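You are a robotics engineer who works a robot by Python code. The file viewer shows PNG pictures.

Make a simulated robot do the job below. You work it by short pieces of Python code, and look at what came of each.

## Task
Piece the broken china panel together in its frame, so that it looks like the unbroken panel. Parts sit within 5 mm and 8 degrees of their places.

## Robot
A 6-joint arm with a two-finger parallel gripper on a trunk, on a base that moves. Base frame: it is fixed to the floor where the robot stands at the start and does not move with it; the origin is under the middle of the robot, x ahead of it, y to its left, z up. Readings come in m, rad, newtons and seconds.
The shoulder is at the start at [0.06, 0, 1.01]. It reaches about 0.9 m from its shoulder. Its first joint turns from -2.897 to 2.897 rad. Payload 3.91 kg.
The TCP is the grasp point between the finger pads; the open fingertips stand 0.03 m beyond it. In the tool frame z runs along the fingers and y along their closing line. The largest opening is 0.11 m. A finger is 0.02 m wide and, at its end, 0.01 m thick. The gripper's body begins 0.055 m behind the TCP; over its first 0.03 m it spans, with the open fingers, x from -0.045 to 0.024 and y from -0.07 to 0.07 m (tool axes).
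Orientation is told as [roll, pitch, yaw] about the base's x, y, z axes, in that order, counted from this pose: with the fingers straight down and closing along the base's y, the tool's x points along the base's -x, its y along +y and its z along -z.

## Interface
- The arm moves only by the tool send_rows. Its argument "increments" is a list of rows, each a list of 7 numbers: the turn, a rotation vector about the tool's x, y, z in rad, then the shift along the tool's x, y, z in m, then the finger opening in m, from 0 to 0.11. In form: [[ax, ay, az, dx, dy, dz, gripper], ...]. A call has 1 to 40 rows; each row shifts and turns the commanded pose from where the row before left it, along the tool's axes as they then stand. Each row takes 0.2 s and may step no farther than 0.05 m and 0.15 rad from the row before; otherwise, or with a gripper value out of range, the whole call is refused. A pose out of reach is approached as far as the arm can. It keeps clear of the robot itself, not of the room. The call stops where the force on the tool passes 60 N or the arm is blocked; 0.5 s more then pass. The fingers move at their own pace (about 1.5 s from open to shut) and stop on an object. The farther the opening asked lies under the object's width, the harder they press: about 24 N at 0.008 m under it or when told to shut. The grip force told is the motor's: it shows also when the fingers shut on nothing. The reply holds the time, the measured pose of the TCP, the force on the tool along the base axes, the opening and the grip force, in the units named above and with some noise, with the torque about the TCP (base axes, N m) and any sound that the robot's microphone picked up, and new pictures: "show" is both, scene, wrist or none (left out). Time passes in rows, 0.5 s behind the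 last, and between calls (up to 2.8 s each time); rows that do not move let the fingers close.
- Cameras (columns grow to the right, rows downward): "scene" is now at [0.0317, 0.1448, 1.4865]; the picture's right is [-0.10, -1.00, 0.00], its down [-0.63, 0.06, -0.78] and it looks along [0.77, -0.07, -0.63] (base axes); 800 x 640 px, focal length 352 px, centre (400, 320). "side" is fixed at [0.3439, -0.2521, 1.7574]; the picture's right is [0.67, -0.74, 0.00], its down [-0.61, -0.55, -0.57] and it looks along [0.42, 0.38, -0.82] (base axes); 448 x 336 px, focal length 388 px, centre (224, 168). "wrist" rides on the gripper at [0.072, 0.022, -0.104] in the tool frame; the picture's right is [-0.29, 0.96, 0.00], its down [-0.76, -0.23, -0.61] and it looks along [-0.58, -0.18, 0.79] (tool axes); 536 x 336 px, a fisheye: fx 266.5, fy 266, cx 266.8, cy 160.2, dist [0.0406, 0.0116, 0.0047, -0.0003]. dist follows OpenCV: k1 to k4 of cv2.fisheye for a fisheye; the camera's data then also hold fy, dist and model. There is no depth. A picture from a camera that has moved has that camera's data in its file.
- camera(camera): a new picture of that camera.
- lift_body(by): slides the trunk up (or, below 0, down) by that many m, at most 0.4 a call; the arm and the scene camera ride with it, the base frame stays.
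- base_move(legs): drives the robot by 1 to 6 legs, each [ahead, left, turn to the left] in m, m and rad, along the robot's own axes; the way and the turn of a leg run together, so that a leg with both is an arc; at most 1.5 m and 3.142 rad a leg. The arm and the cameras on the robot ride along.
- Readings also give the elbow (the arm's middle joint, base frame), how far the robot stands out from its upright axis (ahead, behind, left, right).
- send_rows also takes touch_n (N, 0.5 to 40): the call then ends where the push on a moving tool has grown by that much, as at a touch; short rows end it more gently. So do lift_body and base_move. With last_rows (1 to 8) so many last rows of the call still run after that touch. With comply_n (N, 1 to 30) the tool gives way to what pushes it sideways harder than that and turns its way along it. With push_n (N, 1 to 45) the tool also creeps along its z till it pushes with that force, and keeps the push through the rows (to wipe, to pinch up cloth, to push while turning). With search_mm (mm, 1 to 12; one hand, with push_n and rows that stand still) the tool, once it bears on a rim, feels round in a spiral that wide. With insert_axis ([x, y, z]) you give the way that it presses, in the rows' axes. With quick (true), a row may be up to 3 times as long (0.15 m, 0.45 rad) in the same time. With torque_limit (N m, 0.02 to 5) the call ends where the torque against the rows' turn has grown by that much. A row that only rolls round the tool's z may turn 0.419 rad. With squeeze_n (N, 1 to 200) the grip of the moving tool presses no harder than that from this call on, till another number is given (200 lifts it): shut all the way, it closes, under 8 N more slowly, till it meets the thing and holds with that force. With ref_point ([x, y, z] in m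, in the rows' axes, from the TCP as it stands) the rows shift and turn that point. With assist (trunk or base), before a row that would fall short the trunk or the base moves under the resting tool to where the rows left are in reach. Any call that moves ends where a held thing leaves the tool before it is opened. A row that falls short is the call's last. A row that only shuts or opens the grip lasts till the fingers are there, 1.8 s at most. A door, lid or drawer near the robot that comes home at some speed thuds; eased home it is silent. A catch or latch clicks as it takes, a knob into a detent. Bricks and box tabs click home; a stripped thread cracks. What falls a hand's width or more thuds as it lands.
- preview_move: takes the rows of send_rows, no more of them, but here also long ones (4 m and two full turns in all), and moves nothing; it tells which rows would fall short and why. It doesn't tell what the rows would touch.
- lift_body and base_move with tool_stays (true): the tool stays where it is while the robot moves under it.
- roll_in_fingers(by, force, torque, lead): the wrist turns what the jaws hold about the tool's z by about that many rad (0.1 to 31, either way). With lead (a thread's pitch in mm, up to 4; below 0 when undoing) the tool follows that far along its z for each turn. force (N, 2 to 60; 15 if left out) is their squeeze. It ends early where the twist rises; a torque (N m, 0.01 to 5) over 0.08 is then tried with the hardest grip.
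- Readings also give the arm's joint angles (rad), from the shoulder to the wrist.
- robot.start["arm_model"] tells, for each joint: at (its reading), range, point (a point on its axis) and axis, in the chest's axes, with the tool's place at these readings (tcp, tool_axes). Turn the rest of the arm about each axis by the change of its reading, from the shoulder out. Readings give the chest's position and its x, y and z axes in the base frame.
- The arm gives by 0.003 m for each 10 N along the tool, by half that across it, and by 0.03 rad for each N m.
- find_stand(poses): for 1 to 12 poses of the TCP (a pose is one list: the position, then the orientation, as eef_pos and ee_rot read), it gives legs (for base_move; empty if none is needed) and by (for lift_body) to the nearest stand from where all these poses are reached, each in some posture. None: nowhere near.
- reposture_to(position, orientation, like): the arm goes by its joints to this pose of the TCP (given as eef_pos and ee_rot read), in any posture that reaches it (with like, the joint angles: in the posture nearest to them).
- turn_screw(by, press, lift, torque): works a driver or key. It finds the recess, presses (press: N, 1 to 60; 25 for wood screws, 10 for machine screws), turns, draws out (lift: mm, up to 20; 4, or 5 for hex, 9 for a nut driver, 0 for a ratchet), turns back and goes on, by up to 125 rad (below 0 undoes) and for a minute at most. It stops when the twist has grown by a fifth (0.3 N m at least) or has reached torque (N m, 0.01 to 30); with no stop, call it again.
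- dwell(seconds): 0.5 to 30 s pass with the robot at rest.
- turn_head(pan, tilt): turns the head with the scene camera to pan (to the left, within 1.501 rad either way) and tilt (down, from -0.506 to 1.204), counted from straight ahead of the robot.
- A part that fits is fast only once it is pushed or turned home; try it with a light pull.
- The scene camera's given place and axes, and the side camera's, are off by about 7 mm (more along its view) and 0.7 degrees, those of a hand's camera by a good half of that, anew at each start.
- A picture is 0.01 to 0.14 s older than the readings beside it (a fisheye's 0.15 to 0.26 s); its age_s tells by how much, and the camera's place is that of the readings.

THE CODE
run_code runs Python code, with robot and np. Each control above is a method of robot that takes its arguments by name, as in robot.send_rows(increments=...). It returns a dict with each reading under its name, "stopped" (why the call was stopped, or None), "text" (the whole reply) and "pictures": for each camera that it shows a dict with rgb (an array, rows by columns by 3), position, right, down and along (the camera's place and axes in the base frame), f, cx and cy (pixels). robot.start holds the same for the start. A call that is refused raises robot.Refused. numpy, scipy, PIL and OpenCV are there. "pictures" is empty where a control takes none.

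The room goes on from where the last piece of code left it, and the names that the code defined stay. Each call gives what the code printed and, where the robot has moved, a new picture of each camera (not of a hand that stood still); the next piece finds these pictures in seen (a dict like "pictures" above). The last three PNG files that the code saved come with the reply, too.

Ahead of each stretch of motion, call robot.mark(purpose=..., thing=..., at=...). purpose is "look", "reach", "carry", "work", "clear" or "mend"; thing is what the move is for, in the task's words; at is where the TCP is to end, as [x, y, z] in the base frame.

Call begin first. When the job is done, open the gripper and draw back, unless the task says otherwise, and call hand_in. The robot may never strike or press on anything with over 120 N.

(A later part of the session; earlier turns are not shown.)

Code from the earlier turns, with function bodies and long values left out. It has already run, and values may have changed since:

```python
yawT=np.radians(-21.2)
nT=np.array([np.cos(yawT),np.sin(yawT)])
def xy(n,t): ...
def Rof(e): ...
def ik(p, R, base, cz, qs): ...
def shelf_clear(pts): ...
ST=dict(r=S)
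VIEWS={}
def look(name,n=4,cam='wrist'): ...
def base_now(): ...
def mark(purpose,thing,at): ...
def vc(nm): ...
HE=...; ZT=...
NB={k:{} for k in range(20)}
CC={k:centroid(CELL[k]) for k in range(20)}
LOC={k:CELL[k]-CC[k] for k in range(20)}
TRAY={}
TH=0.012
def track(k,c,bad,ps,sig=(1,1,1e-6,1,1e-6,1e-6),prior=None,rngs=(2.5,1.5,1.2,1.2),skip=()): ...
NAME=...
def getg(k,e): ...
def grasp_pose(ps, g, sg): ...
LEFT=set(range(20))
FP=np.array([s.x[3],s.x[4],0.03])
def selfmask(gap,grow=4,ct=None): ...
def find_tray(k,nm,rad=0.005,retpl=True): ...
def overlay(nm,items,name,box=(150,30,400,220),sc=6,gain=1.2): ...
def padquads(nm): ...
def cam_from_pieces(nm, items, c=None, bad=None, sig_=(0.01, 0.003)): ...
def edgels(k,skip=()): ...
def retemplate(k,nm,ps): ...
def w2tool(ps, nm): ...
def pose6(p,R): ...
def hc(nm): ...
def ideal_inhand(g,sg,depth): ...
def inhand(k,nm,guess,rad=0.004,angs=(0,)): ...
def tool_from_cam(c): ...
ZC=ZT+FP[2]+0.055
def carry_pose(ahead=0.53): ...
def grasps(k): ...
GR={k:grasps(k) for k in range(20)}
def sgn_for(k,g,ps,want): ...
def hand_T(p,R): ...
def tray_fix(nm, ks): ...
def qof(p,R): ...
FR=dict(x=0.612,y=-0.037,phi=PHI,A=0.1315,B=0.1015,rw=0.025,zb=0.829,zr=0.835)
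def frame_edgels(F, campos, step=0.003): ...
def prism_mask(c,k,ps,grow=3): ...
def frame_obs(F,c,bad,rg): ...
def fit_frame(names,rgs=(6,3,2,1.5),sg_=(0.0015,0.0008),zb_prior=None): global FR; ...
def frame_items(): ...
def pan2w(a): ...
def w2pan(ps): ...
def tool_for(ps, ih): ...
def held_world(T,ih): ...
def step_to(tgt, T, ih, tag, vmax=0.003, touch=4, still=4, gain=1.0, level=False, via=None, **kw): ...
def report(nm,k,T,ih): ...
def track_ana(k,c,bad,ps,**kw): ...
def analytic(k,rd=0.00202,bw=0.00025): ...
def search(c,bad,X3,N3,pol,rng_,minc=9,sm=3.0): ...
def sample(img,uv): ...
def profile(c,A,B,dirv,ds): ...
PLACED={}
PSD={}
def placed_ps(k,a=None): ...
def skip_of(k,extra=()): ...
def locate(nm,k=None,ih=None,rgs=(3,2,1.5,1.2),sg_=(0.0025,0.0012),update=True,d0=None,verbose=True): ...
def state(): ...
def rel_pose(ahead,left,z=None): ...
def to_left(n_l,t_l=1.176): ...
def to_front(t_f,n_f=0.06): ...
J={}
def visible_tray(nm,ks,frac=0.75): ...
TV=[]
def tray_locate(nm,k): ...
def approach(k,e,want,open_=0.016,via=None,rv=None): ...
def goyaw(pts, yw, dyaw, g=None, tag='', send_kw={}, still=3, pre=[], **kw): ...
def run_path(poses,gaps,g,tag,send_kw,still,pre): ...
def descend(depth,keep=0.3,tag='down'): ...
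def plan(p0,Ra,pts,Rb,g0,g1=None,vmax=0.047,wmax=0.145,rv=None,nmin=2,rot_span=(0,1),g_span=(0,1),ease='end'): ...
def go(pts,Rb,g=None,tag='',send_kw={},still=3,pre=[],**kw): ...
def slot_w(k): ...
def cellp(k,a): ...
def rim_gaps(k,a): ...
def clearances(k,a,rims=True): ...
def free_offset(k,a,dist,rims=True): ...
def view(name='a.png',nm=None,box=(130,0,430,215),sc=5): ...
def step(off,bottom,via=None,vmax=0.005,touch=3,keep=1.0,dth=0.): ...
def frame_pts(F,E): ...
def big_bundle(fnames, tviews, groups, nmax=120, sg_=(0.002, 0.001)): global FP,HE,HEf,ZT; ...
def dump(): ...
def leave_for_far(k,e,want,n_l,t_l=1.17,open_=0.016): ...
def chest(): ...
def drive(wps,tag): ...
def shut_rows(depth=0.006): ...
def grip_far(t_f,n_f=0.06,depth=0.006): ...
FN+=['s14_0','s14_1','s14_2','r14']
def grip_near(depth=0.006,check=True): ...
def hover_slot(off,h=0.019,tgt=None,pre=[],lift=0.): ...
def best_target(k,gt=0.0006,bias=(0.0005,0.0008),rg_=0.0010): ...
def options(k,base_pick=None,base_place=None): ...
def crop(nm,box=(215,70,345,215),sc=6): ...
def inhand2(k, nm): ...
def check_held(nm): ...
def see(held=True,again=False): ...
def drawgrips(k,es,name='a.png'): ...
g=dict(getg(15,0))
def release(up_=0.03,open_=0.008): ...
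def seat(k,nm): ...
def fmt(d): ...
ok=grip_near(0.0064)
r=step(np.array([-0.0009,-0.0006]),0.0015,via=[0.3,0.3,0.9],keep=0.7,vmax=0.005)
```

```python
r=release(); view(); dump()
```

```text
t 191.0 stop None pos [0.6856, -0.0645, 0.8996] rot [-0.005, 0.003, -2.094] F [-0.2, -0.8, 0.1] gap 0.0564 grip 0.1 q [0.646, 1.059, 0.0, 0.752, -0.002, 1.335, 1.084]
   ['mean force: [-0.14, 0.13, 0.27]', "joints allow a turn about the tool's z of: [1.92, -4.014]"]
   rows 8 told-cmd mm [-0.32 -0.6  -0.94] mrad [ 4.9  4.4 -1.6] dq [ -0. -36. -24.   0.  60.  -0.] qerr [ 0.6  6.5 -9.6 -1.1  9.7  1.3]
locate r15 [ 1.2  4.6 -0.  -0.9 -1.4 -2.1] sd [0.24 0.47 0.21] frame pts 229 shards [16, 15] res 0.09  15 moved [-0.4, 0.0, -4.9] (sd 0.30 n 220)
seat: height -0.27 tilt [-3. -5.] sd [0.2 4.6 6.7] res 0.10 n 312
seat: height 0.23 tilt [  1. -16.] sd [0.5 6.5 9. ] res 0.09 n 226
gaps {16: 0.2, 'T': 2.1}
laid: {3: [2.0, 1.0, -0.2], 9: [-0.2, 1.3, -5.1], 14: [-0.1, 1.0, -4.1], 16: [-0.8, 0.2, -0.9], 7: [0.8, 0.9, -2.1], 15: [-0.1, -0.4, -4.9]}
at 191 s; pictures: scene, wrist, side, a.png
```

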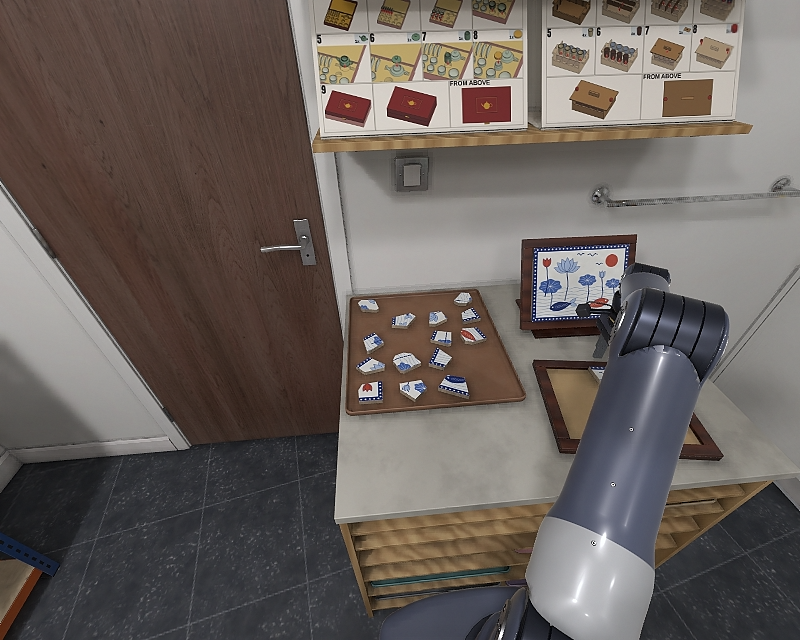

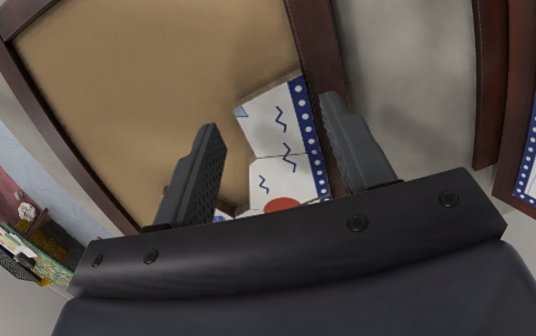

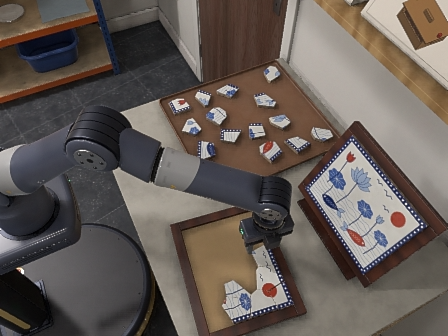

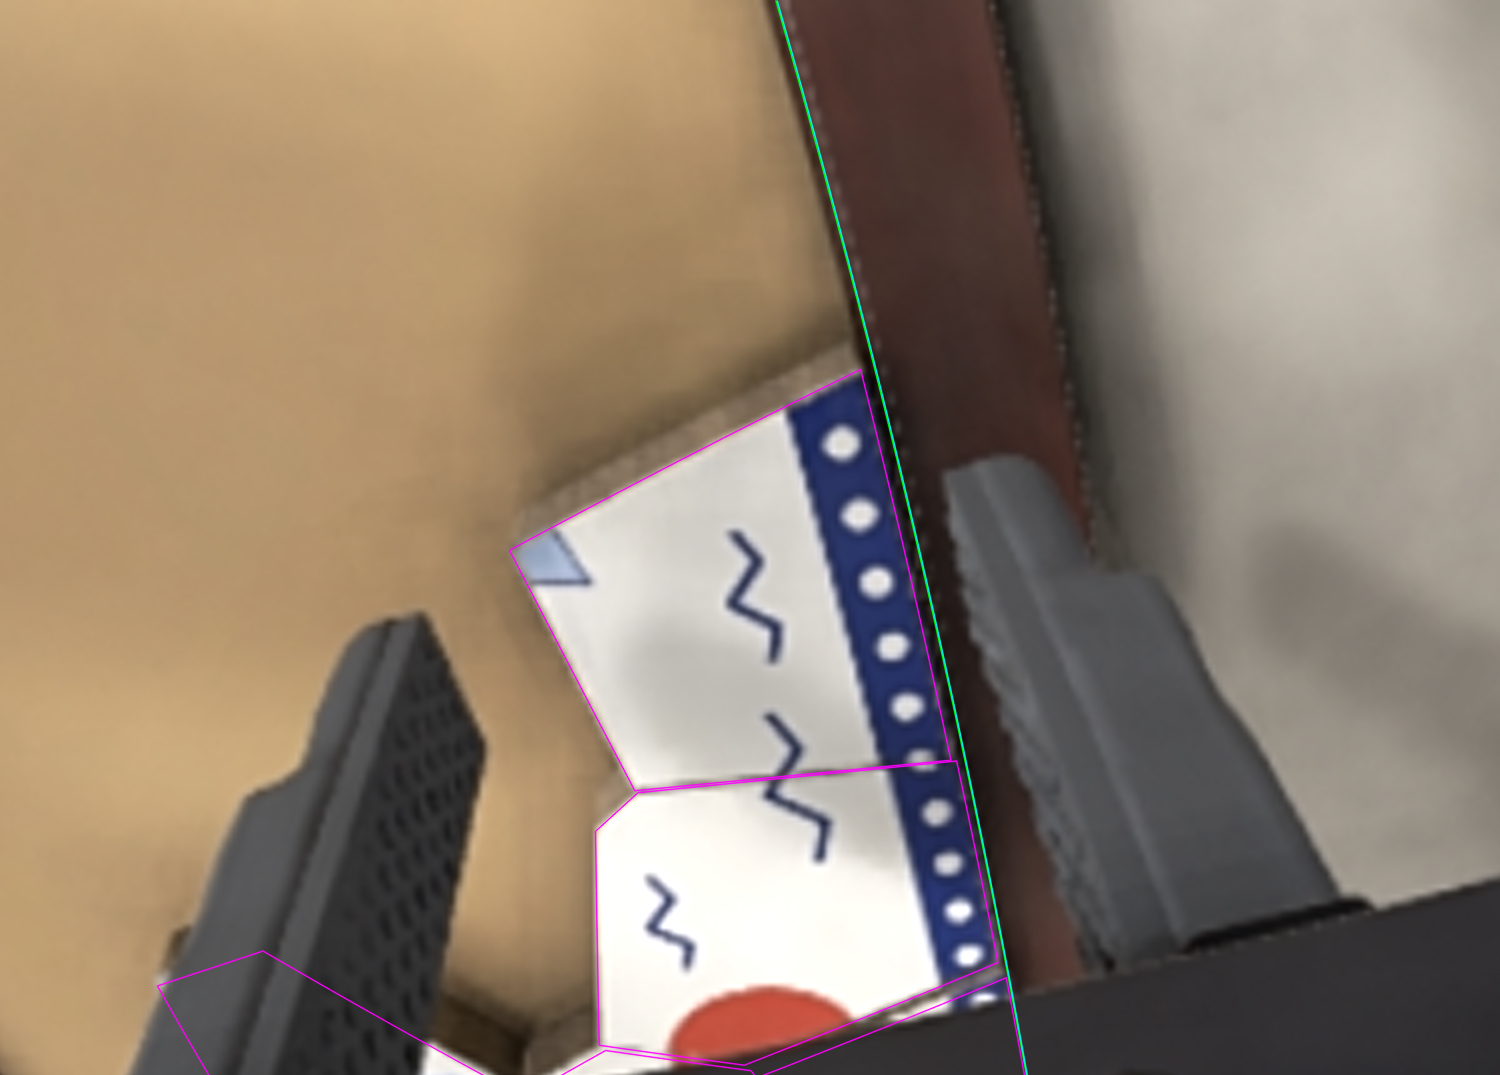

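```python
print(FN,TV,list(VIEWS))
overlay('r15',frame_items(),'a.png',(0,0,400,260),4,1.5)
```

```text
['w0', 'f3', 'fa', 'fb', 'fc', 'fd', 'r3', 's9_0', 's9_1', 's9_2', 'r9', 's14_0', 's14_1', 's14_2', 'r14', 'v1'] [('h9', [4, 9, 13, 14, 19], {4: array([ 1.21375047,  0.32006791, -3.36519767]), 9: array([ 1.1774732 ,  0.22639153, -1.88472371]), 13: array([ 1.06052144,  0.16435672, -0.07269976]), 14: array([ 1.14100629,  0.1329961 , -1.88053753]), 19: array([ 1.10425162,  0.03980748, -3.70926007])}), ('g9', [4, 9, 13, 14, 19], {4: array([ 1.21375047,  0.32006791, -3.36519767]), 9: array([ 1.1774732 ,  0.22639153, -1.88472371]), 13: array([ 1.06052144,  0.16435672, -0.07269976]), 14: array([ 1.14100629,  0.1329961 , -1.88053753]), 19: array([ 1.10425162,  0.03980748, -3.70926007])}), ('h3c', [3, 8, 9], {3: array([ 1.14102575,  0.35277481, -1.52857727]), 8: array([ 1.09697025,  0.25771865, -3.64577354]), 9: array([ 1.1774732 ,  0.22639153, -1.88472371])}), ('tmp', [3, 8, 9], {3: array([ 1.14102575,  0.35277481, -1.52857727]), 8: array([ 1.09697025,  0.25771865, -3.64577354]), 9: array([ 1.1774732 ,  0.22639153, -1.88472371])}), ('h14', [14, 18], {14: array([ 1.14100629,  0.1329961 , -1.88053753]), 18: array([ 1.02409009,  0.07097527, -1.73325658])}), ('g14', [14, 18], {14: array([ 1.14100629,  0.1329961 , -1.88053753]), 18: array([ 1.02409009,  0.07097527, -1.73325658])}), ('h16', [10, 16], {10: array([ 0.81981786,  0.25837319, -2.40134091]), 16: array([ 0.86346882,  0.13370757, -1.36483026])}), ('g16', [10, 16], {10: array([ 0.81981786,  0.25837319, -2.40134091]), 16: array([ 0.86346882,  0.13370757, -1.36483026])}), ('h7', [1, 7, 12, 13, 17], {1: array([ 0.97241793,  0.41357254, -1.2529773 ]), 7: array([ 1.01644097,  0.28901876, -0.41993731]), 12: array([ 0.98006404,  0.19565836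, -2.35822983]), 13: array([ 1.06052144,  0.16435672, -0.07269976]), 17: array([ 0.94949973,  0.11568121, -0.03489136])}), ('g7', [1, 7, 12, 13, 17, 18], {1: array([ 0.97241793,  0.41357254, -1.2529773 ]), 7: array([ 1.01644097,  0.28901876, -0.41993731]), 12: array([ 0.98006404,  0.19565836, -2.35822983]), 13: array([ 1.06052144,  0.16435672, -0.07269976]), 17: array([ 0.94949973,  0.11568121, -0.03489136]), 18: array([ 1.02409009,  0.07097527, -1.73325658])}), ('h15', [10, 15], {10: array([ 0.81981786,  0.25837319, -2.40134091]), 15: array([ 0.78322323,  0.16510155, -0.25497284])}), ('g15', [10, 15], {10: array([ 0.81981786,  0.25837319, -2.40134091]), 15: array([ 0.78322323,  0.16510155, -0.25497284])})] ['w0', 'w1', 'sc2', 'sd2', 'wa', 'wb', 'wc', 'wd', 'h3', 'g3', 'c3', 'l3', 'sc3', 'sd3', 'h3b', 'h3c', 'g3b', 'tmp', 'f3', 'fa', 'fb', 'fc', 'fd', 'r3', 'h9', 'g9', 'l9', 's9_0', 's9_1', 's9_2', 'r9', 'h14', 'g14', 'l14', 's14_0', 's14_1', 's14_2', 'r14', 'v1', 'h16', 'g16', 'l16', 's16_0', 's16_1', 's16_2', 'r16', 'h7', 'g7', 'l7', 's7_0', 's7_1', 's7_2', 'r7', 'h15', 'g15', 'l15', 's15_0', 's15_1', 'r15']
at 191 s; pictures: a.png
```

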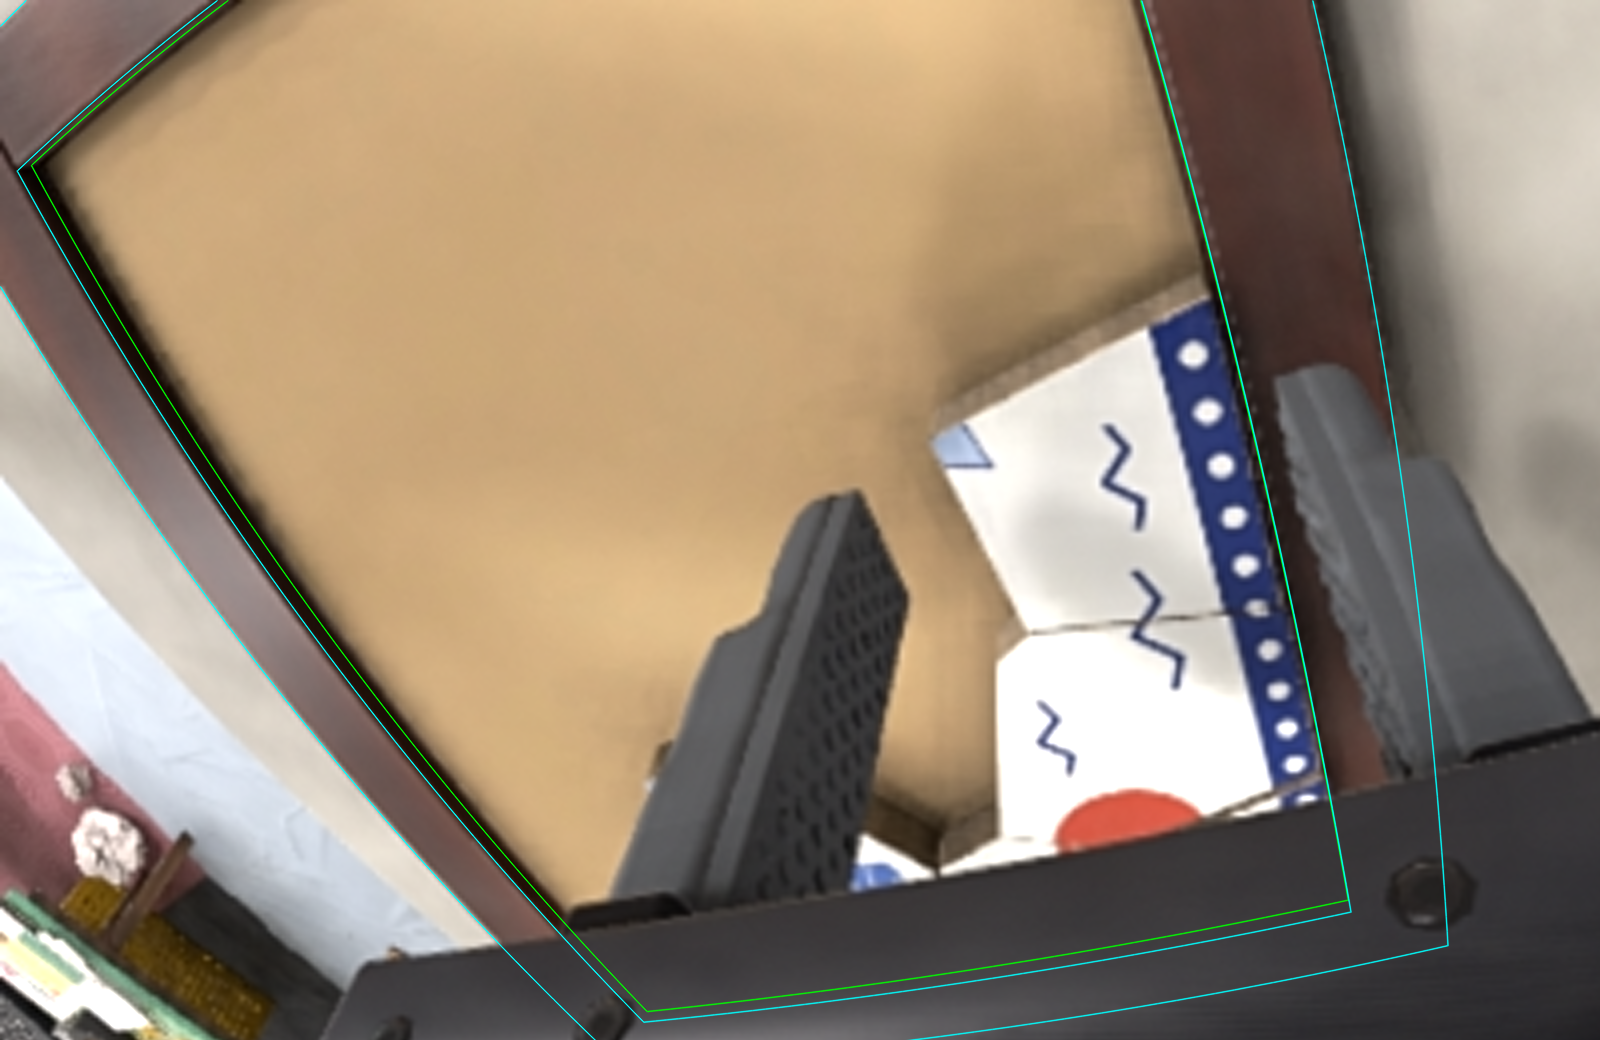

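```python
FN2=FN+['s16_0','s16_1','r16','s7_0','s7_1','r7','s15_0','s15_1','r15']
order=list(VIEWS)
def grp(nm,l):
    i=order.index(nm)
    if l in (3,9): return int(i>=order.index('s16_2'))
    if l==14: return int(i>=order.index('s7_2'))
    if l==16: return int(i>=order.index('s15_1'))
    return 0
import time; t0=time.time()
cm=big_bundle(FN2,TV,grp,nmax=80); print(time.time()-t0, HE*1000, FP*1000)
```

```text
HE [ 5.09 -2.73 -4.7  -0.91  1.16  5.76  0.61  9.89 27.74] [0.57 0.74 0.69 0.12 0.13 0.32 0.11 0.04 0.1 ]
{'x': '613.63+-0.27', 'y': '-38.10+-0.28', 'phi': '-2093.39+-1.00', 'A': '131.44+-0.14', 'B': '101.33+-0.11', 'rw': '23.39+-0.05', 'zb': '834.92+-0.39', 'zr': '839.09+-0.42', 'wo': '1.44+-0.07', 'zf': '-1.59+-0.12'} tray [ 2.9000e-01 -3.6000e-01  2.4000e-01  8.3968e+02]
(3, 0) [-0.28  0.99  8.45] [0.11 0.09 1.3 ]
(9, 0) [-0.97  1.53 -5.85] [0.11 0.08 1.26]
(14, 0) [-1.14  1.21 -1.93] [0.12 0.08 2.12]
(3, 1) [ 1.57  1.18 -0.34] [0.13 0.12 2.91]
(9, 1) [-0.41  1.32 -6.32] [0.12 0.1  2.18]
(16, 0) [-0.04  0.4  -1.25] [0.12 0.08 1.66]
(14, 1) [-0.48  0.9  -6.23] [0.17 0.16 5.94]
(7, 0) [ 0.52  0.92 -1.17] [0.16 0.13 4.77]
(16, 1) [-0.28  0.19  1.36] [0.27 0.17 3.24]
(15, 0) [ 0.45 -0.37 -6.48] [0.3  0.14 3.54]
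{'w0': [0.1, 0.5, 0.0, 0.0, -0.0, -0.2], 'f3': [0.5, 0.4, -0.1, -1.1, -0.4, 0.5], 'fa': [-0.9, 1.3, -0.0, -1.5, 0.3, 0.5], 'fb': [1.1, -0.9, 0.6, 0.5, -0.8, -0.3], 'fc': [0.6, -1.3, -1.0, -0.1, 0.1, 0.2], 'fd': [0.8, -1.3, -0.4, -0.6, -0.4, -0.3], 'r3': [0.3, -0.8, -1.4, -0.1, -0.1, -0.1], 's9_0': [0.0, -1.5, -2.2, -1.3, 0.8, 0.4], 's9_1': [0.9, -0.6, 0.2, 0.1, 0.2, -0.0], 's9_2': [-0.0, -1.7, -1.1, 0.4, 0.0, -0.7], 'r9': [-0.8, 0.6, 0.2, 1.5, 0.3, 0.7], 's14_0': [-0.8, -1.3, 1.5, -0.7, 0.4, 0.4], 's14_1': [-0.2, -1.1, 0.6, -0.5, -0.6, -0.3], 's14_2': [-0.3, 0.0, 0.0, -0.2, -0.3, 0.1], 'r14': [-1.2, -1.1, -1.3, -0.3, -0.2, -0.8], 'v1': [-1.2, -3.0, -3.7, 1.4, -1.4, -0.4], 's16_0': [-0.0, -0.7, -0.6, -0.6, -0.1, 0.4], 's16_1': [0.7, -1.8, 0.8, -0.9, 0.1, 0.2], 'r16': [-0.6, -1.7, -0.4, 0.5, -0.3, 0.2], 's7_0': [-0.4, 0.0, -1.3, -1.0, 0.9, 0.2], 's7_1': [0.1, -0.6, -0.2, 0.3, 0.5, 0.6], 'r7': [-0.8, -0.5, -0.4, 0.2, -0.3, -0.8], 's15_0': [0.4, 3.1, 0.9, 0.3, 0.0, -1.1], 's15_1': [1.2, -0.0, -0.7, -0.0, -1.0, -0.7], 'r15': [1.0, 3.0, -0.4, -0.3, -0.6, -1.3], 'h9': [0.8, 1.3, -0.8, 0.5, 1.0, -0.6], 'g9': [0.8, 0.3, 1.2, -1.2, -0.0, 0.6], 'h3c': [1.5, 0.5, 0.2, 1.2, 0.4, -0.6], 'tmp': [0.8, -1.0, 0.4, 0.1, 0.6, 0.2], 'h14': [-0.2, 1.3, -0.2, 0.0, 1.8, 1.2], 'g14': [0.2, 0.4, 0.4, -0.3, 0.4, 0.4], 'h16': [-0.3, -0.6, -0.1, 0.6, 0.0, -0.2], 'g16': [0.1, -0.2, 0.2, -0.1, 0.2, -1.3], 'h7': [-2.1, 0.1, -1.9, 1.5, 0.2, 0.3], 'g7': [-1.3, 1.9, 0.4, 0.1, -1.1, 0.7], 'h15': [0.4, -0.3, -0.4, -0.4, -1.2, -0.0], 'g15': [-0.9, -1.4, -0.4, -0.4, -1.0, 0.2]} 0.16271607036154048
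75.49351358413696 [ 5.53132589 -2.45824532 -4.40674947 -0.9421893   1.21473301  5.871188  ] [ 0.56572819  9.8781908  27.73867013]
at 191 s; pictures: none, as the robot has not moved
```

```python
cm(); FN=FN2; state(); dump()
r=approach(5,1,yawT+np.radians(45))
if not r['stopped']:
    r=descend(0.0062,keep=0.7)
```

```text
laid: {3: [1.6, 1.2, -0.3], 9: [-0.4, 1.3, -6.3], 14: [-0.5, 0.9, -6.2], 16: [-0.3, 0.2, 1.4], 7: [0.5, 0.9, -1.2], 15: [0.4, -0.4, -6.5]}
q [-0.14  0.81  0.    1.3  -0.    1.03 -0.65] ik 0.0000 shelf 0.301 finger room (np.float64(32.4), 6) reach 0.522
t 198.1 stop None pos [0.8587, 0.3473, 0.879] rot [-0.002, 0.005, 0.42] F [-0.1, -0.2, -0.3] gap 0.0702 grip 0.1 q [-0.141, 0.813, 0.0, 1.295, -0.005, 1.037, -0.639]
   ['mean force: [0.1, -0.17, -0.01]', "joints allow a turn about the tool's z of: [3.665, -2.269]"]
   rows 35 told-cmd mm [ 0.53  0.24 -1.65] mrad [-3.1  5.4 -6.3] dq [ -787.  -247.   541.     0.  -294. -1731.] qerr [-2.4  5.8 -4.9 -4.9  3.7 11.2]
tray h5 [5, 10, 11] cc 0.88 [-1.9  1.7 -1.8  0.4 -0.6 -0.7] res 0.08
shard vs map [ 0.1   0.07 -0.29 -1.6   2.78 -0.33] res 0.09
step [  0.54  -0.56 -17.66] 0.3
t 200.1 stop None pos [0.8595, 0.3476, 0.8617] rot [-0.002, 0.005, 0.42] F [0.1, 1.0, 0.3] gap 0.0702 grip 0.1 q [-0.141, 0.84, 0.0, 1.302, -0.005, 1.002, -0.641]
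   ['mean force: [-0.33, -0.36, 0.02]', "joints allow a turn about the tool's z of: [3.665, -2.269]"]
   rows 9 told-cmd mm [ 0.19  0.36 -0.56] mrad [-4.2  6.2 -5.7] dq [  1.  31.   7.  -0. -37.  -1.] qerr [-2.9  3.5 -4.6 -6.5  6.3 12.1]
tray g5 [5, 10, 11] cc 0.97 [-2.6  1.7 -0.4 -0.  -0.4 -1.2] res 0.07
in hand 5 cc 0.98 rms 0.10 n 574 depth 5.11 vs guess [ 0.32  0.1  -1.09  3.63] tilt [ 6.9 -3.2] sd [0.07 0.02 0.13 1.36 3.95 2.66]
at 200 s; pictures: scene, wrist, side
```

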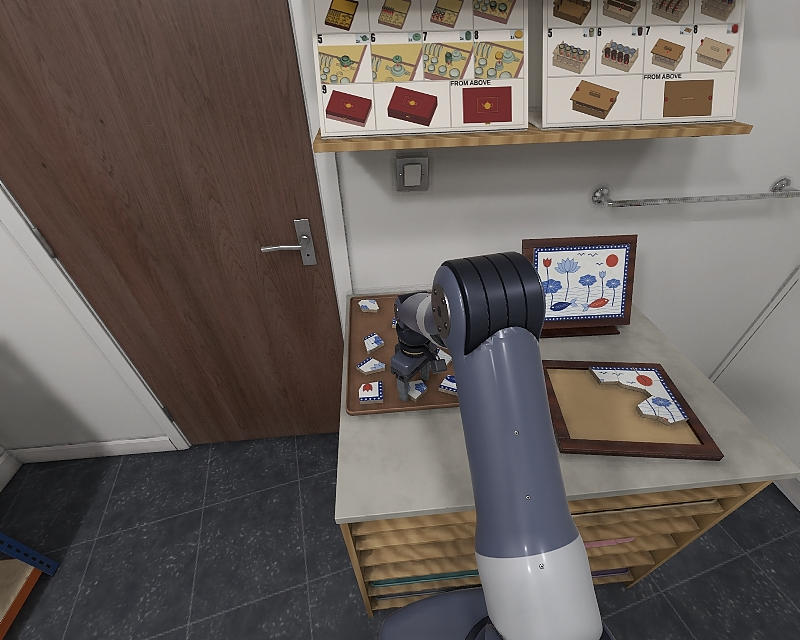

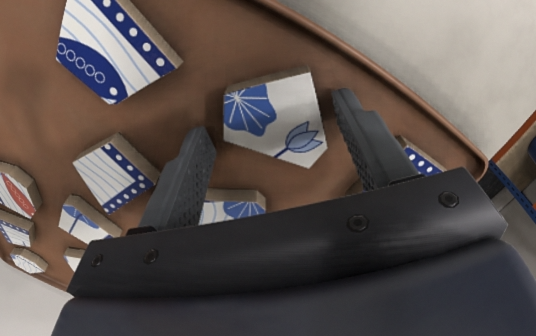

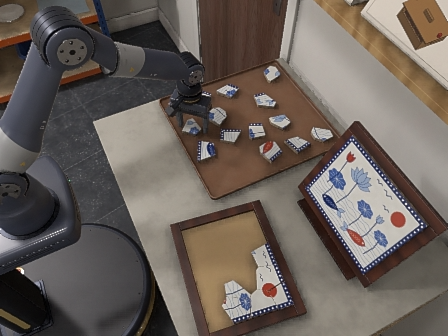

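```python
ok=grip_near(0.0055)
if ok:
    tg=best_target(5); off=free_offset(5,tg,0.005); print(off)
    r=hover_slot(off,h=0.017,tgt=tg,lift=1)
    view()
```

```text
t 201.9 stop None pos [0.8573, 0.3475, 0.8802] rot [-0.001, 0.006, 0.429] F [-0.7, 0.1, -0.7] gap 0.0534 grip 24.0 q [-0.14, 0.808, 0.0, 1.295, -0.005, 1.042, -0.649]
   ["joints allow a turn about the tool's z of: [3.665, -2.269]"]
   rows 6 told-cmd mm [-0.46 -0.72  0.65] mrad [-4.   4.8  3.7] dq [ -0. -33. -11.   0.  44.  -0.] qerr [-0.4  0.1 -2.5 -5.8  6.3 -0.4]
in hand 5 cc 0.91 rms 0.09 n 525 depth 5.70 vs guess [ 0.56 -0.28  0.59 -1.62] tilt [ 5.9 -7.2] sd [0.1  0.04 0.18 1.55 4.18 3.12]
[-0.00497261 -0.00052264]
target [ 0.6  0.4 -0.1] {9: 0.5, 14: 10.5, 16: 0.6, 7: 0.6, 15: 9.3} hover {9: 5.3, 16: 2.7, 7: 2.9, 15: 9.4}
t 210.6 stop None pos [0.6053, -0.0784, 0.8869] rot [-0.006, 0.001, -2.414] F [-0.7, 0.0, -1.6] gap 0.0534 grip 24.1 q [0.773, 0.995, 0.0, 0.916, -0.002, 1.236, 1.278]
   ['mean force: [0.29, 0.03, -0.84]', "joints allow a turn about the tool's z of: [1.745, -4.189]"]
   rows 39 told-cmd mm [0.74 0.21 1.18] mrad [3.7 3.6 1.6] dq [ 914.  185. -370.   -0.  184. 1924.] qerr [-1.9  1.6 -6.9 -1.8 10.1  0.9]
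in hand change [ 0.1  -0.01 -0.18  0.15  0.42 -0.14] res 0.10/0.11 n 355 depth 5.53
locate s5_0 [ 0.6 -0.8  0.5 -0.   0.2  1.3] sd [0.24 0.21 0.11] frame pts 210 shards [3, 14, 16, 7, 15] res 0.08  16 moved [0.4, 0.3, -0.4] (sd 0.14 n 184)
held-target [-4.83 -0.73  0.87] bottom 17.1 tips 23.6 gaps {9: 5.2, 16: 3.2, 7: 2.4, 15: 9.9} true-told [-0.8 -0.3 -0.9] lean [-5.  4.]
at 211 s; pictures: scene, wrist, side, a.png
```

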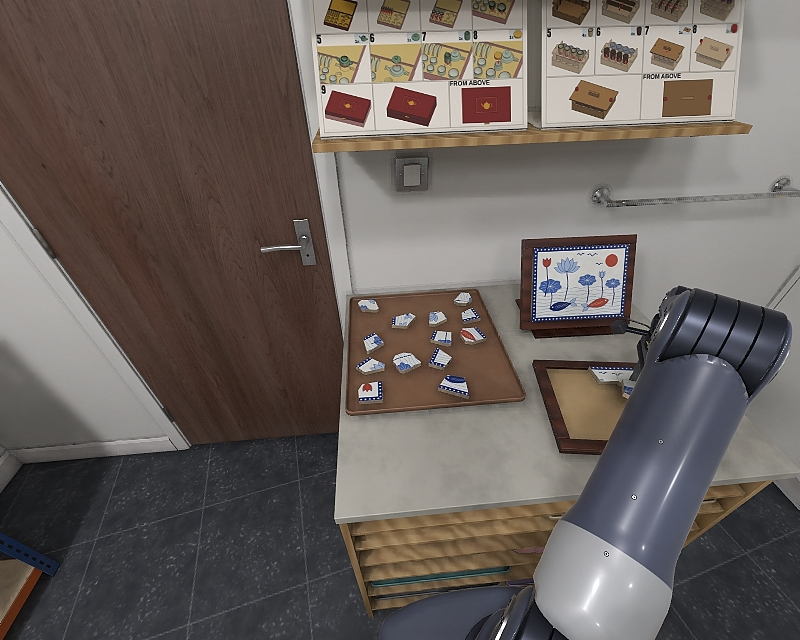

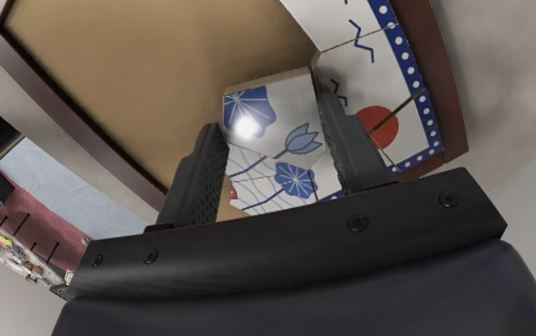

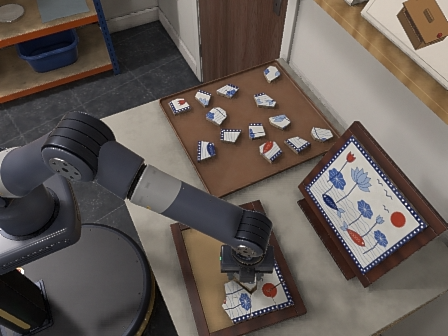

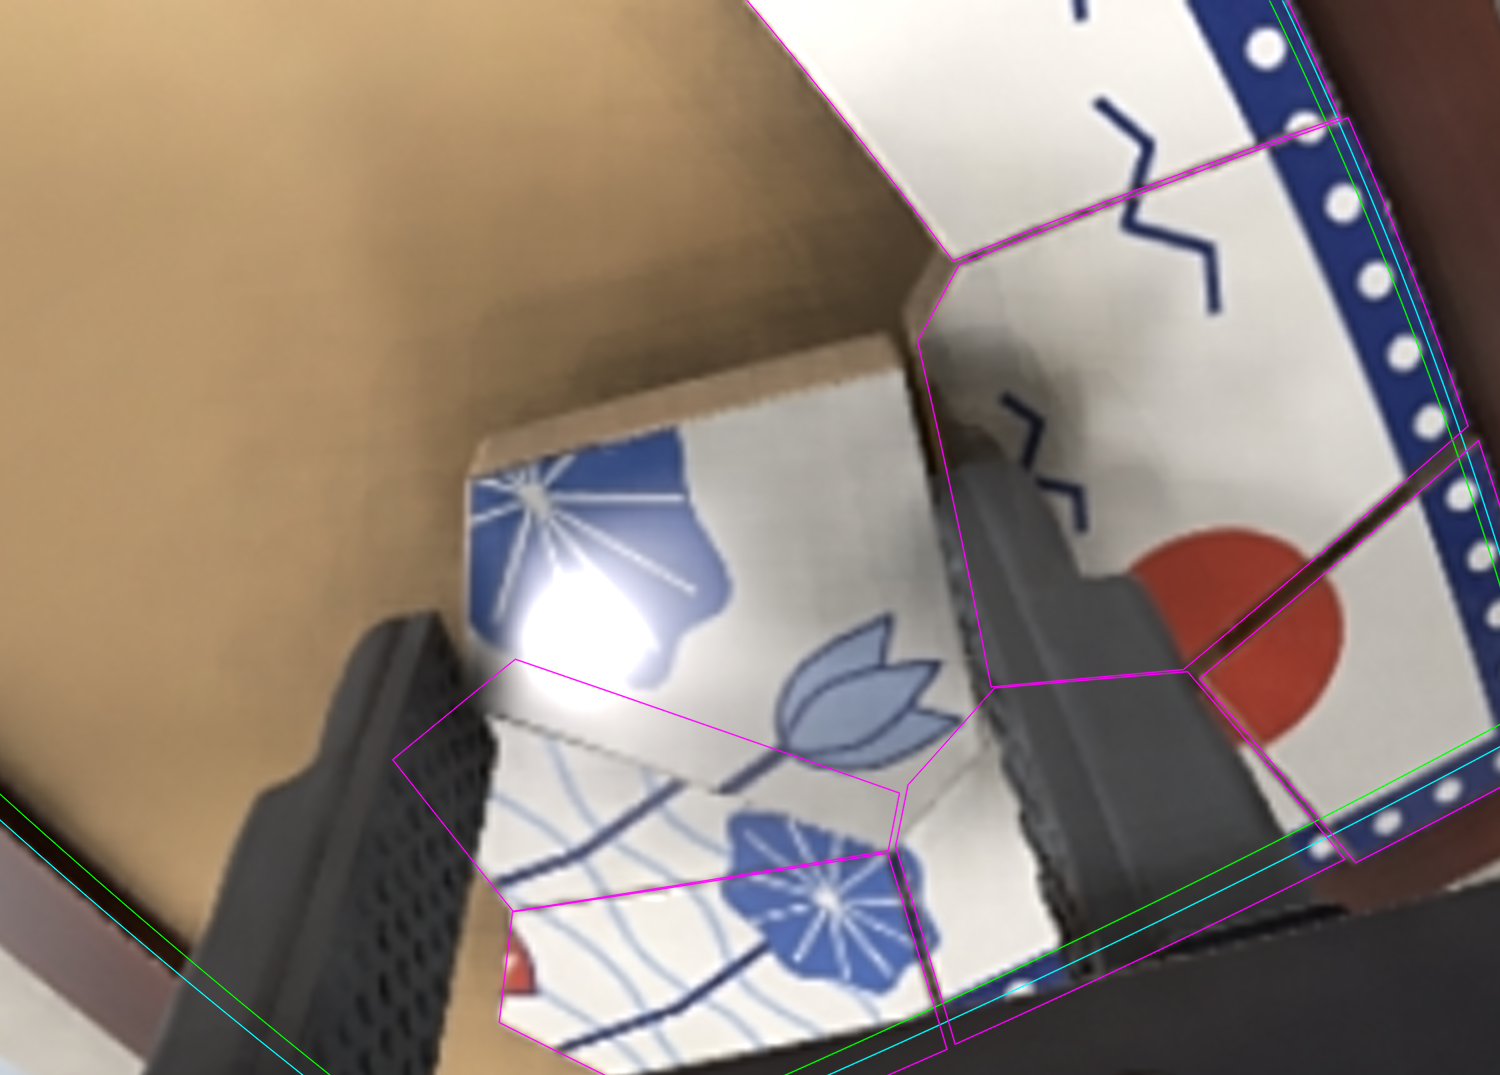

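```python
J['tgt']=best_target(5); print(np.round((J['tgt']-np.r_[CC[5],0])*1000,1),fmt(clearances(5,J['tgt'])))
r=step(np.array([-0.0006,0.0]),0.0068,via=[0.25,0.25,0.85],keep=0.7,vmax=0.004); print(r['stopped'])
```

```text
[ 0.7  0.7 -0.7] {9: 0.3, 14: 10.5, 16: 0.7, 7: 0.6, 15: 9.2}
step mm [-1.05 -4.2  -9.92] mrad -1.4
t 212.6 stop None pos [0.6043, -0.082, 0.876] rot [-0.006, 0.001, -2.414] F [0.0, 0.5, -0.9] gap 0.0534 grip 23.7 q [0.777, 1.016, 0.0, 0.908, -0.002, 1.222, 1.272]
   ['mean force: [-0.01, 0.22, -0.82]', "joints allow a turn about the tool's z of: [1.745, -4.189]"]
   rows 9 told-cmd mm [-0.59  0.9   0.86] mrad [ 4.4  3.4 -0. ] dq [  5.  23. -12.   0. -11.  -3.] qerr [-0.1 -1.  -0.8 -1.3  7.3  0.6]
in hand change [ 0.1  -0.01 -0.18  0.25  0.4  -0.3 ] res 0.10/0.11 n 353 depth 5.52
locate s5_1 [ 0.5  1.9 -2.   0.6 -1.  -0.3] sd [0.22 0.19 0.11] frame pts 190 shards [3, 14, 16, 7, 15] res 0.07 
held-target [-1.73  0.55  2.08] bottom 7.3 tips 13.8 gaps {9: 1.6, 16: 0.7, 7: 1.8, 15: 8.5} true-told [ 1.3 -0.3 -0.5] lean [-5.  4.]
None
at 213 s; pictures: scene, wrist, side
```

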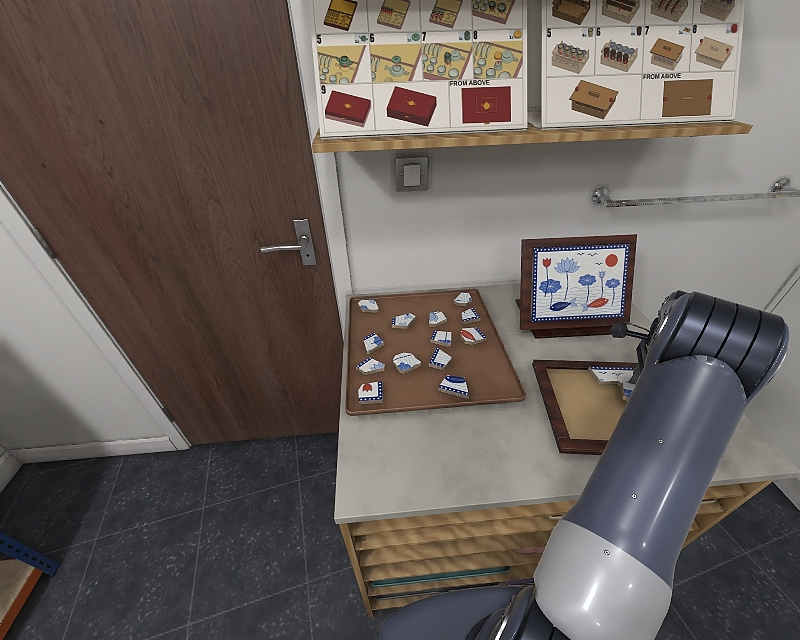

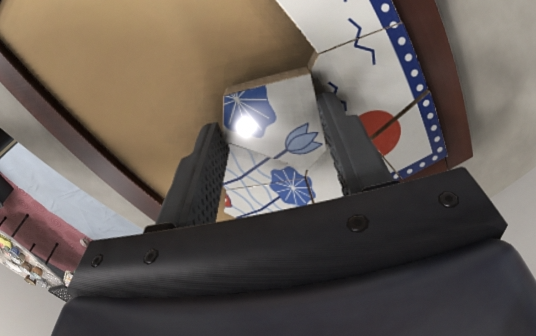

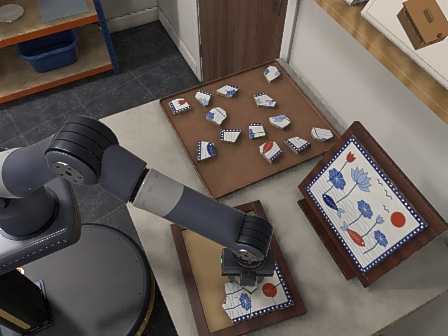

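```python
r=step(np.array([-0.0001,0.0]),0.0066,vmax=0.002); print(r['stopped'])
e=J['a'][:3]-J['tgt']
if np.linalg.norm(e[:2])<0.0011 and J['a'][3]-TH<0.0085:
    r=release(); view(); dump()
```

```text
step mm [-1.29 -1.13 -0.67] mrad -2.1
t 214.0 stop None pos [0.602, -0.0836, 0.8763] rot [-0.005, 0.001, -2.414] F [0.6, 0.3, -0.4] gap 0.0534 grip 23.8 q [0.78, 1.019, 0.0, 0.906, 0.0, 1.22, 1.269]
   ['mean force: [0.17, 0.21, 0.16]', "joints allow a turn about the tool's z of: [1.745, -4.189]"]
   rows 6 told-cmd mm [ 0.99 -1.07 -0.17] mrad [4.1 0.3 4.4] dq [ 3.  2. -2.  0.  0. -1.] qerr [ -0.3   6.4 -11.9   1.5   9.5  -4.7]
in hand change [ 0.1  -0.01 -0.18  0.36  0.61 -0.52] res 0.10/0.11 n 351 depth 5.52
locate s5_2 [-1.2  0.7 -1.3 -1.4 -0.1 -0.4] sd [0.19 0.18 0.1 ] frame pts 186 shards [3, 14, 16, 7, 15] res 0.07 
held-target [0.28 0.16 3.36] bottom 6.4 tips 12.9 gaps {9: -0.1, 14: 10.5, 16: 0.4, 7: 0.4, 15: 9.1} true-told [-0.4  1.2  0.3] lean [-6.  3.]
None
t 216.0 stop None pos [0.6025, -0.0847, 0.9048] rot [-0.005, -0.001, -2.421] F [0.6, 0.5, 0.5] gap 0.0623 grip 0.0 q [0.78, 0.983, 0.0, 0.878, 0.0, 1.285, 1.278]
   ['mean force: [-0.51, 0.1, -0.25]', "joints allow a turn about the tool's z of: [1.745, -4.189]"]
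   rows 8 told-cmd mm [ 0.23 -0.03  0.84] mrad [ 4.2  1.9 -4.8] dq [ -0. -38. -24.   0.  62.  -0.] qerr [-0.3  2.1 -6.8 -0.   9.3  5.1]
locate r5 [-1.3  0.5 -0.5  0.1 -0.3  0.1] sd [0.24 0.23 0.12] frame pts 229 shards [3, 9, 14, 16, 7, 15, 5] res 0.06  16 moved [0.2, 0.3, -0.1] (sd 0.13 n 215) 5 moved [-0.4, -0.0, -4.3] (sd 0.12 n 220)
seat: height -0.39 tilt [1. 3.] sd [ 0.4  8.6 11.1] res 0.11 n 466
seat: height -0.30 tilt [-1.  8.] sd [ 0.5 11.1 13.1] res 0.11 n 428
gaps {9: 0.3, 14: 10.5, 16: 0.8, 7: 0.7, 15: 9.1}
laid: {3: [1.5, 1.3, 2.4], 9: [-0.5, 1.4, -2.5], 14: [-0.5, 1.1, -7.5], 16: [0.2, 0.8, 1.8], 7: [0.5, 1.2, -3.7], 15: [0.6, -0.2, -4.6], 5: [0.6, 0.9, -1.6]}
at 216 s; pictures: scene, wrist, side, a.png
```

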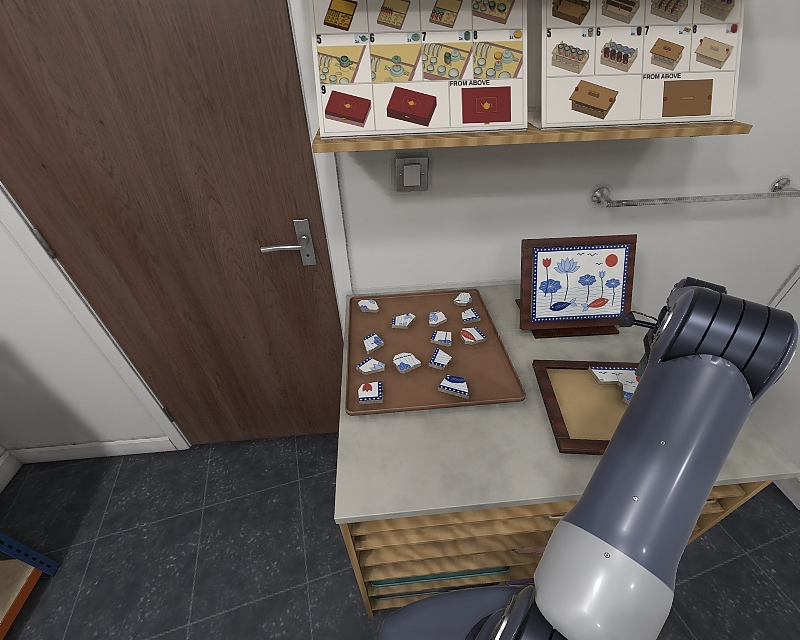

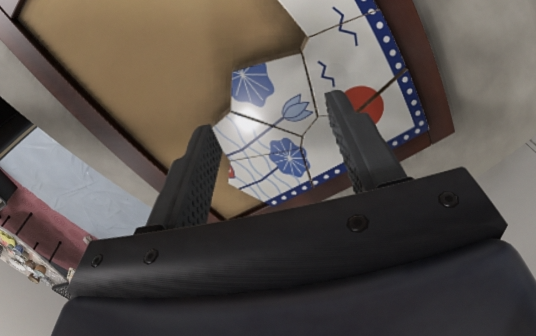

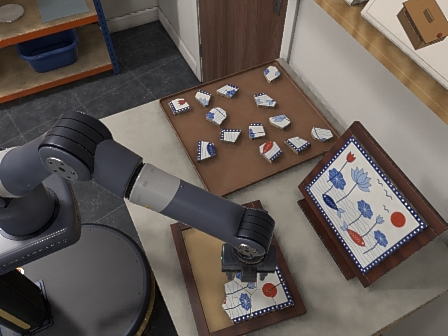

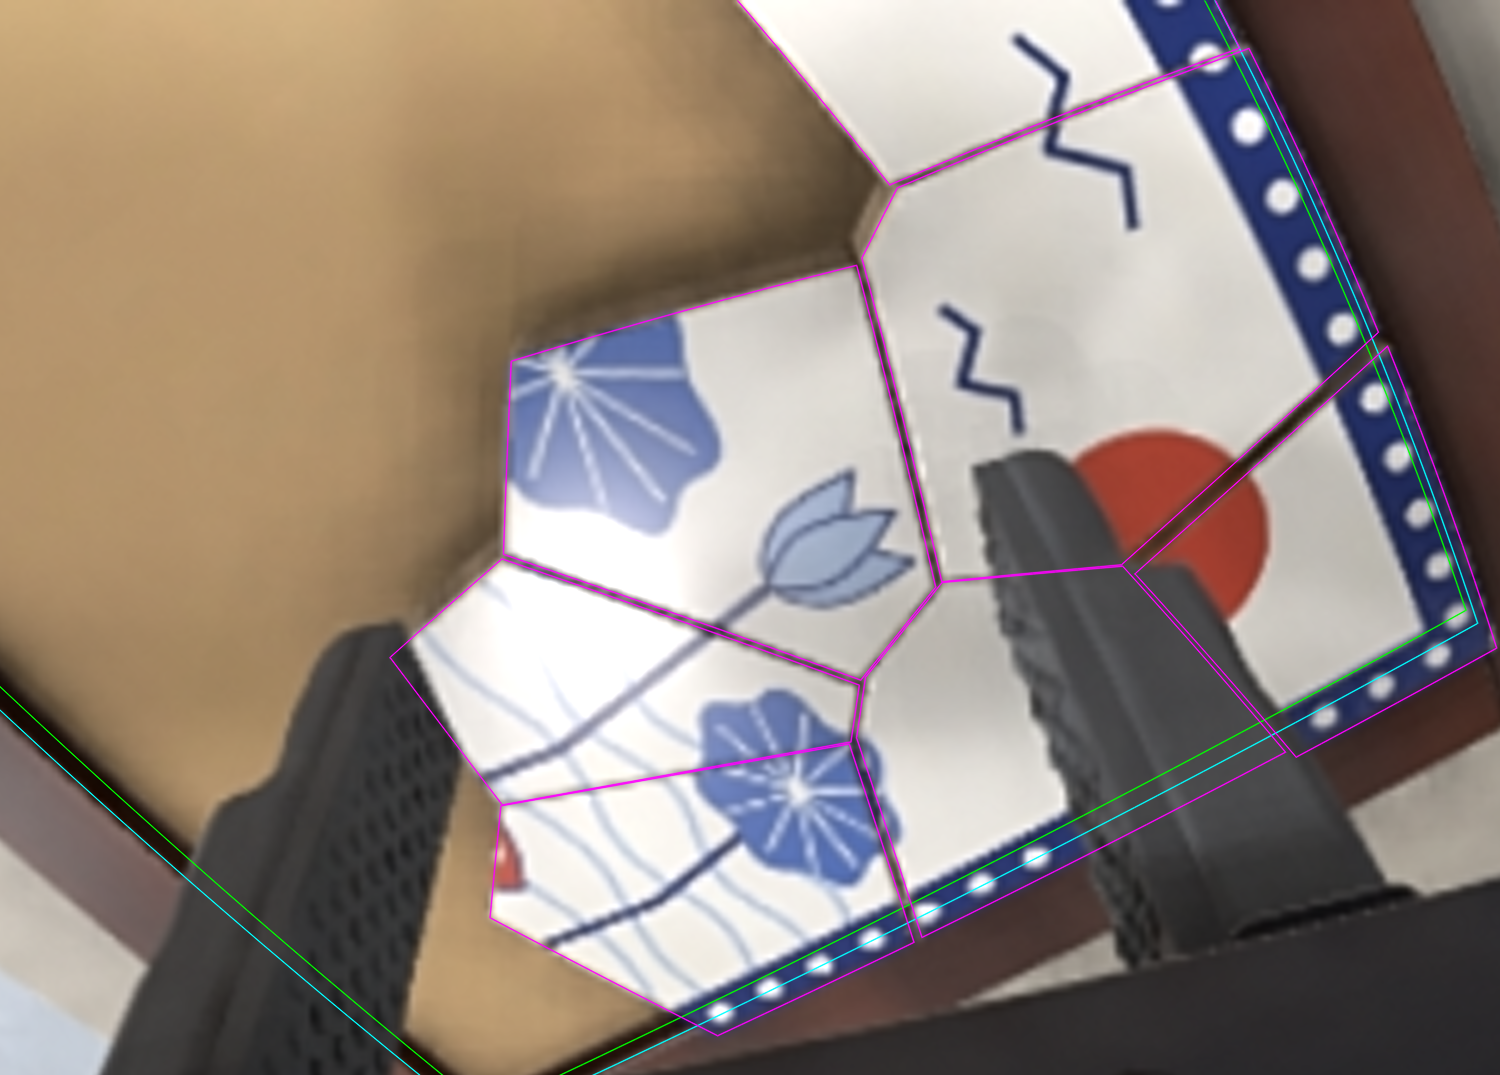

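```python
def far_check(k,e,sg,n_l,t_l):
    g=getg(k,e); pxy,yw=grasp_pose(TRAY[k],g,sg); bp=np.r_[xy(n_l,t_l),yawT-np.pi/2]; cz=base_now()[1]; R=Rof([0,0,yw]); out=[]
    for z in (ZT+FP[2]-0.006,ZC+0.02):
        p=np.r_[pxy,z]; q,er,pts=ik(p,R,bp,cz,np.array([0,1.1,0,0.65,0,1.35,0]))
        body=np.array([[x,y,-0.08] for x in(-0.045,0.024) for y in(-0.07,0.07)]+[[0.1,0.04,-0.1],[0.1,0.0,-0.1]])@R.T+p
        out.append('err %.4f q1 %.2f q7 %.2f reach %.3f shelf %.3f wall %.3f'%(er,q[0],q[6],np.linalg.norm(pts[5]-pts[1]),shelf_clear(pts),1.11-(body[:,:2]@nT).max()))
    print(k,e,sg,(n_l,t_l),' | '.join(out))
options(4,(0.50,1.17,-np.pi/2),(0.06,0.33,0)); options(19,(0.78,1.15,-np.pi/2),(0.06,0.33,0))
drawgrips(4,[0,1,2]); drawgrips(19,[1,0,5],'b.png')
```

```text
4 e0 w 72.2 com -0.4 room (np.float64(43.0), 8) over [[], [16, 15, 5]]
     sg +1 pick  -36 q7  0.00 err 0.0000 | place   37 q7 -0.93 err 0.0000  turn -0.93
     sg -1 pick  144 q7  3.00 err 0.1096 | place -143 q7  2.21 err 0.0000  turn -0.79
4 e1 w 52.3 com 7.9 room (np.float64(92.3), 8) over [[], [15]]
     sg +1 pick   23 q7 -1.01 err 0.0000 | place   95 q7 -1.93 err 0.0000  turn -0.92
     sg -1 pick -157 q7  2.13 err 0.0000 | place  -85 q7  1.21 err 0.0000  turn -0.93
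4 e2 w 50.3 com -8.7 room (np.float64(63.6), 8) over [[5], []]
     sg +1 pick   79 q7 -2.02 err 0.0000 | place  152 q7 -2.94 err 0.0000  turn -0.92
     sg -1 pick -101 q7  1.12 err 0.0000 | place  -28 q7  0.20 err 0.0000  turn -0.92
4 e5 w 55.5 com -0.7 room (np.float64(91.5), 8) over [[15], [5]]
     sg +1 pick -131 q7  1.67 err 0.0000 | place  -58 q7  0.74 err 0.0000  turn -0.93
     sg -1 pick   49 q7 -1.47 err 0.0000 | place  122 q7 -2.40 err 0.0000  turn -0.93
4 e3 w 72.2 com -1.8 room (np.float64(45.5), 8) over [[16, 15, 5], []]
     sg +1 pick  130 q7  3.00 err 0.2970 | place -157 q7  2.47 err 0.0000  turn -0.54
     sg -1 pick  -50 q7  0.25 err 0.0000 | place   23 q7 -0.68 err 0.0000  turn -0.93
4 e4 w 54.1 com -19.4 room (np.float64(97.2), 8) over [[15], []]
     sg +1 pick -166 q7  2.30 err 0.0000 | place  -93 q7  1.39 err 0.0000  turn -0.92
     sg -1 pick   14 q7 -0.84 err 0.0000 | place   87 q7 -1.76 err 0.0000  turn -0.92
4 e6 w 52.4 com 25.9 room (np.float64(40.3), 8) over [[15], [16, 5]]
     sg +1 pick  -94 q7  0.98 err 0.0000 | place  -21 q7  0.08 err 0.0000  turn -0.90
     sg -1 pick   86 q7 -2.16 err 0.0000 | place  159 q7 -3.00 err 0.0408  turn -0.84
19 e0 w 65.1 com 3.8 room (np.float64(37.6), 18) over [[], []]
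     sg +1 pick   39 q7 -1.91 err 0.0000 | place  132 q7 -2.62 err 0.0000  turn -0.71
     sg -1 pick -141 q7  1.23 err 0.0000 | place  -48 q7  0.52 err 0.0000  turn -0.72
19 e1 w 56.7 com 3.0 room (np.float64(11.3), 18) over [[7, 5], []]
     sg +1 pick   85 q7 -2.70 err 0.0000 | place  178 q7 -3.00 err 0.2330  turn -0.30
     sg -1 pick  -95 q7  0.44 err 0.0000 | place   -2 q7 -0.28 err 0.0000  turn -0.72
19 e5 w 45.4 com 8.2 room (np.float64(26.1), 18) over [[], [5]]
     sg +1 pick  -39 q7 -0.54 err 0.0189 | place   53 q7 -1.24 err 0.0000  turn -0.70
     sg -1 pick  141 q7  2.61 err 0.0187 | place -127 q7  1.90 err 0.0000  turn -0.70
19 e3 w 57.8 com 7.4 room (np.float64(33.2), 18) over [[5], []]
     sg +1 pick -177 q7  1.86 err 0.0000 | place  -85 q7  1.13 err 0.0000  turn -0.73
     sg -1 pick    3 q7 -1.28 err 0.0000 | place   95 q7 -2.01 err 0.0000  turn -0.73
19 e2 w 47.7 com -18.3 room (np.float64(25.2), 18) over [[5], []]
     sg +1 pick  127 q7  2.84 err 0.0409 | place -140 q7  2.15 err 0.0000  turn -0.69
     sg -1 pick  -53 q7 -0.30 err 0.0410 | place   40 q7 -0.99 err 0.0000  turn -0.69
19 e4 w 58.2 com -13.9 room (np.float64(20.4), 18) over [[], [7]]
     sg +1 pick -103 q7  0.59 err 0.0000 | place  -11 q7 -0.14 err 0.0000  turn -0.73
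     sg -1 pick   77 q7 -2.55 err 0.0000 | place  169 q7 -3.00 err 0.1574  turn -0.45
at 216 s; pictures: a.png, b.png
```

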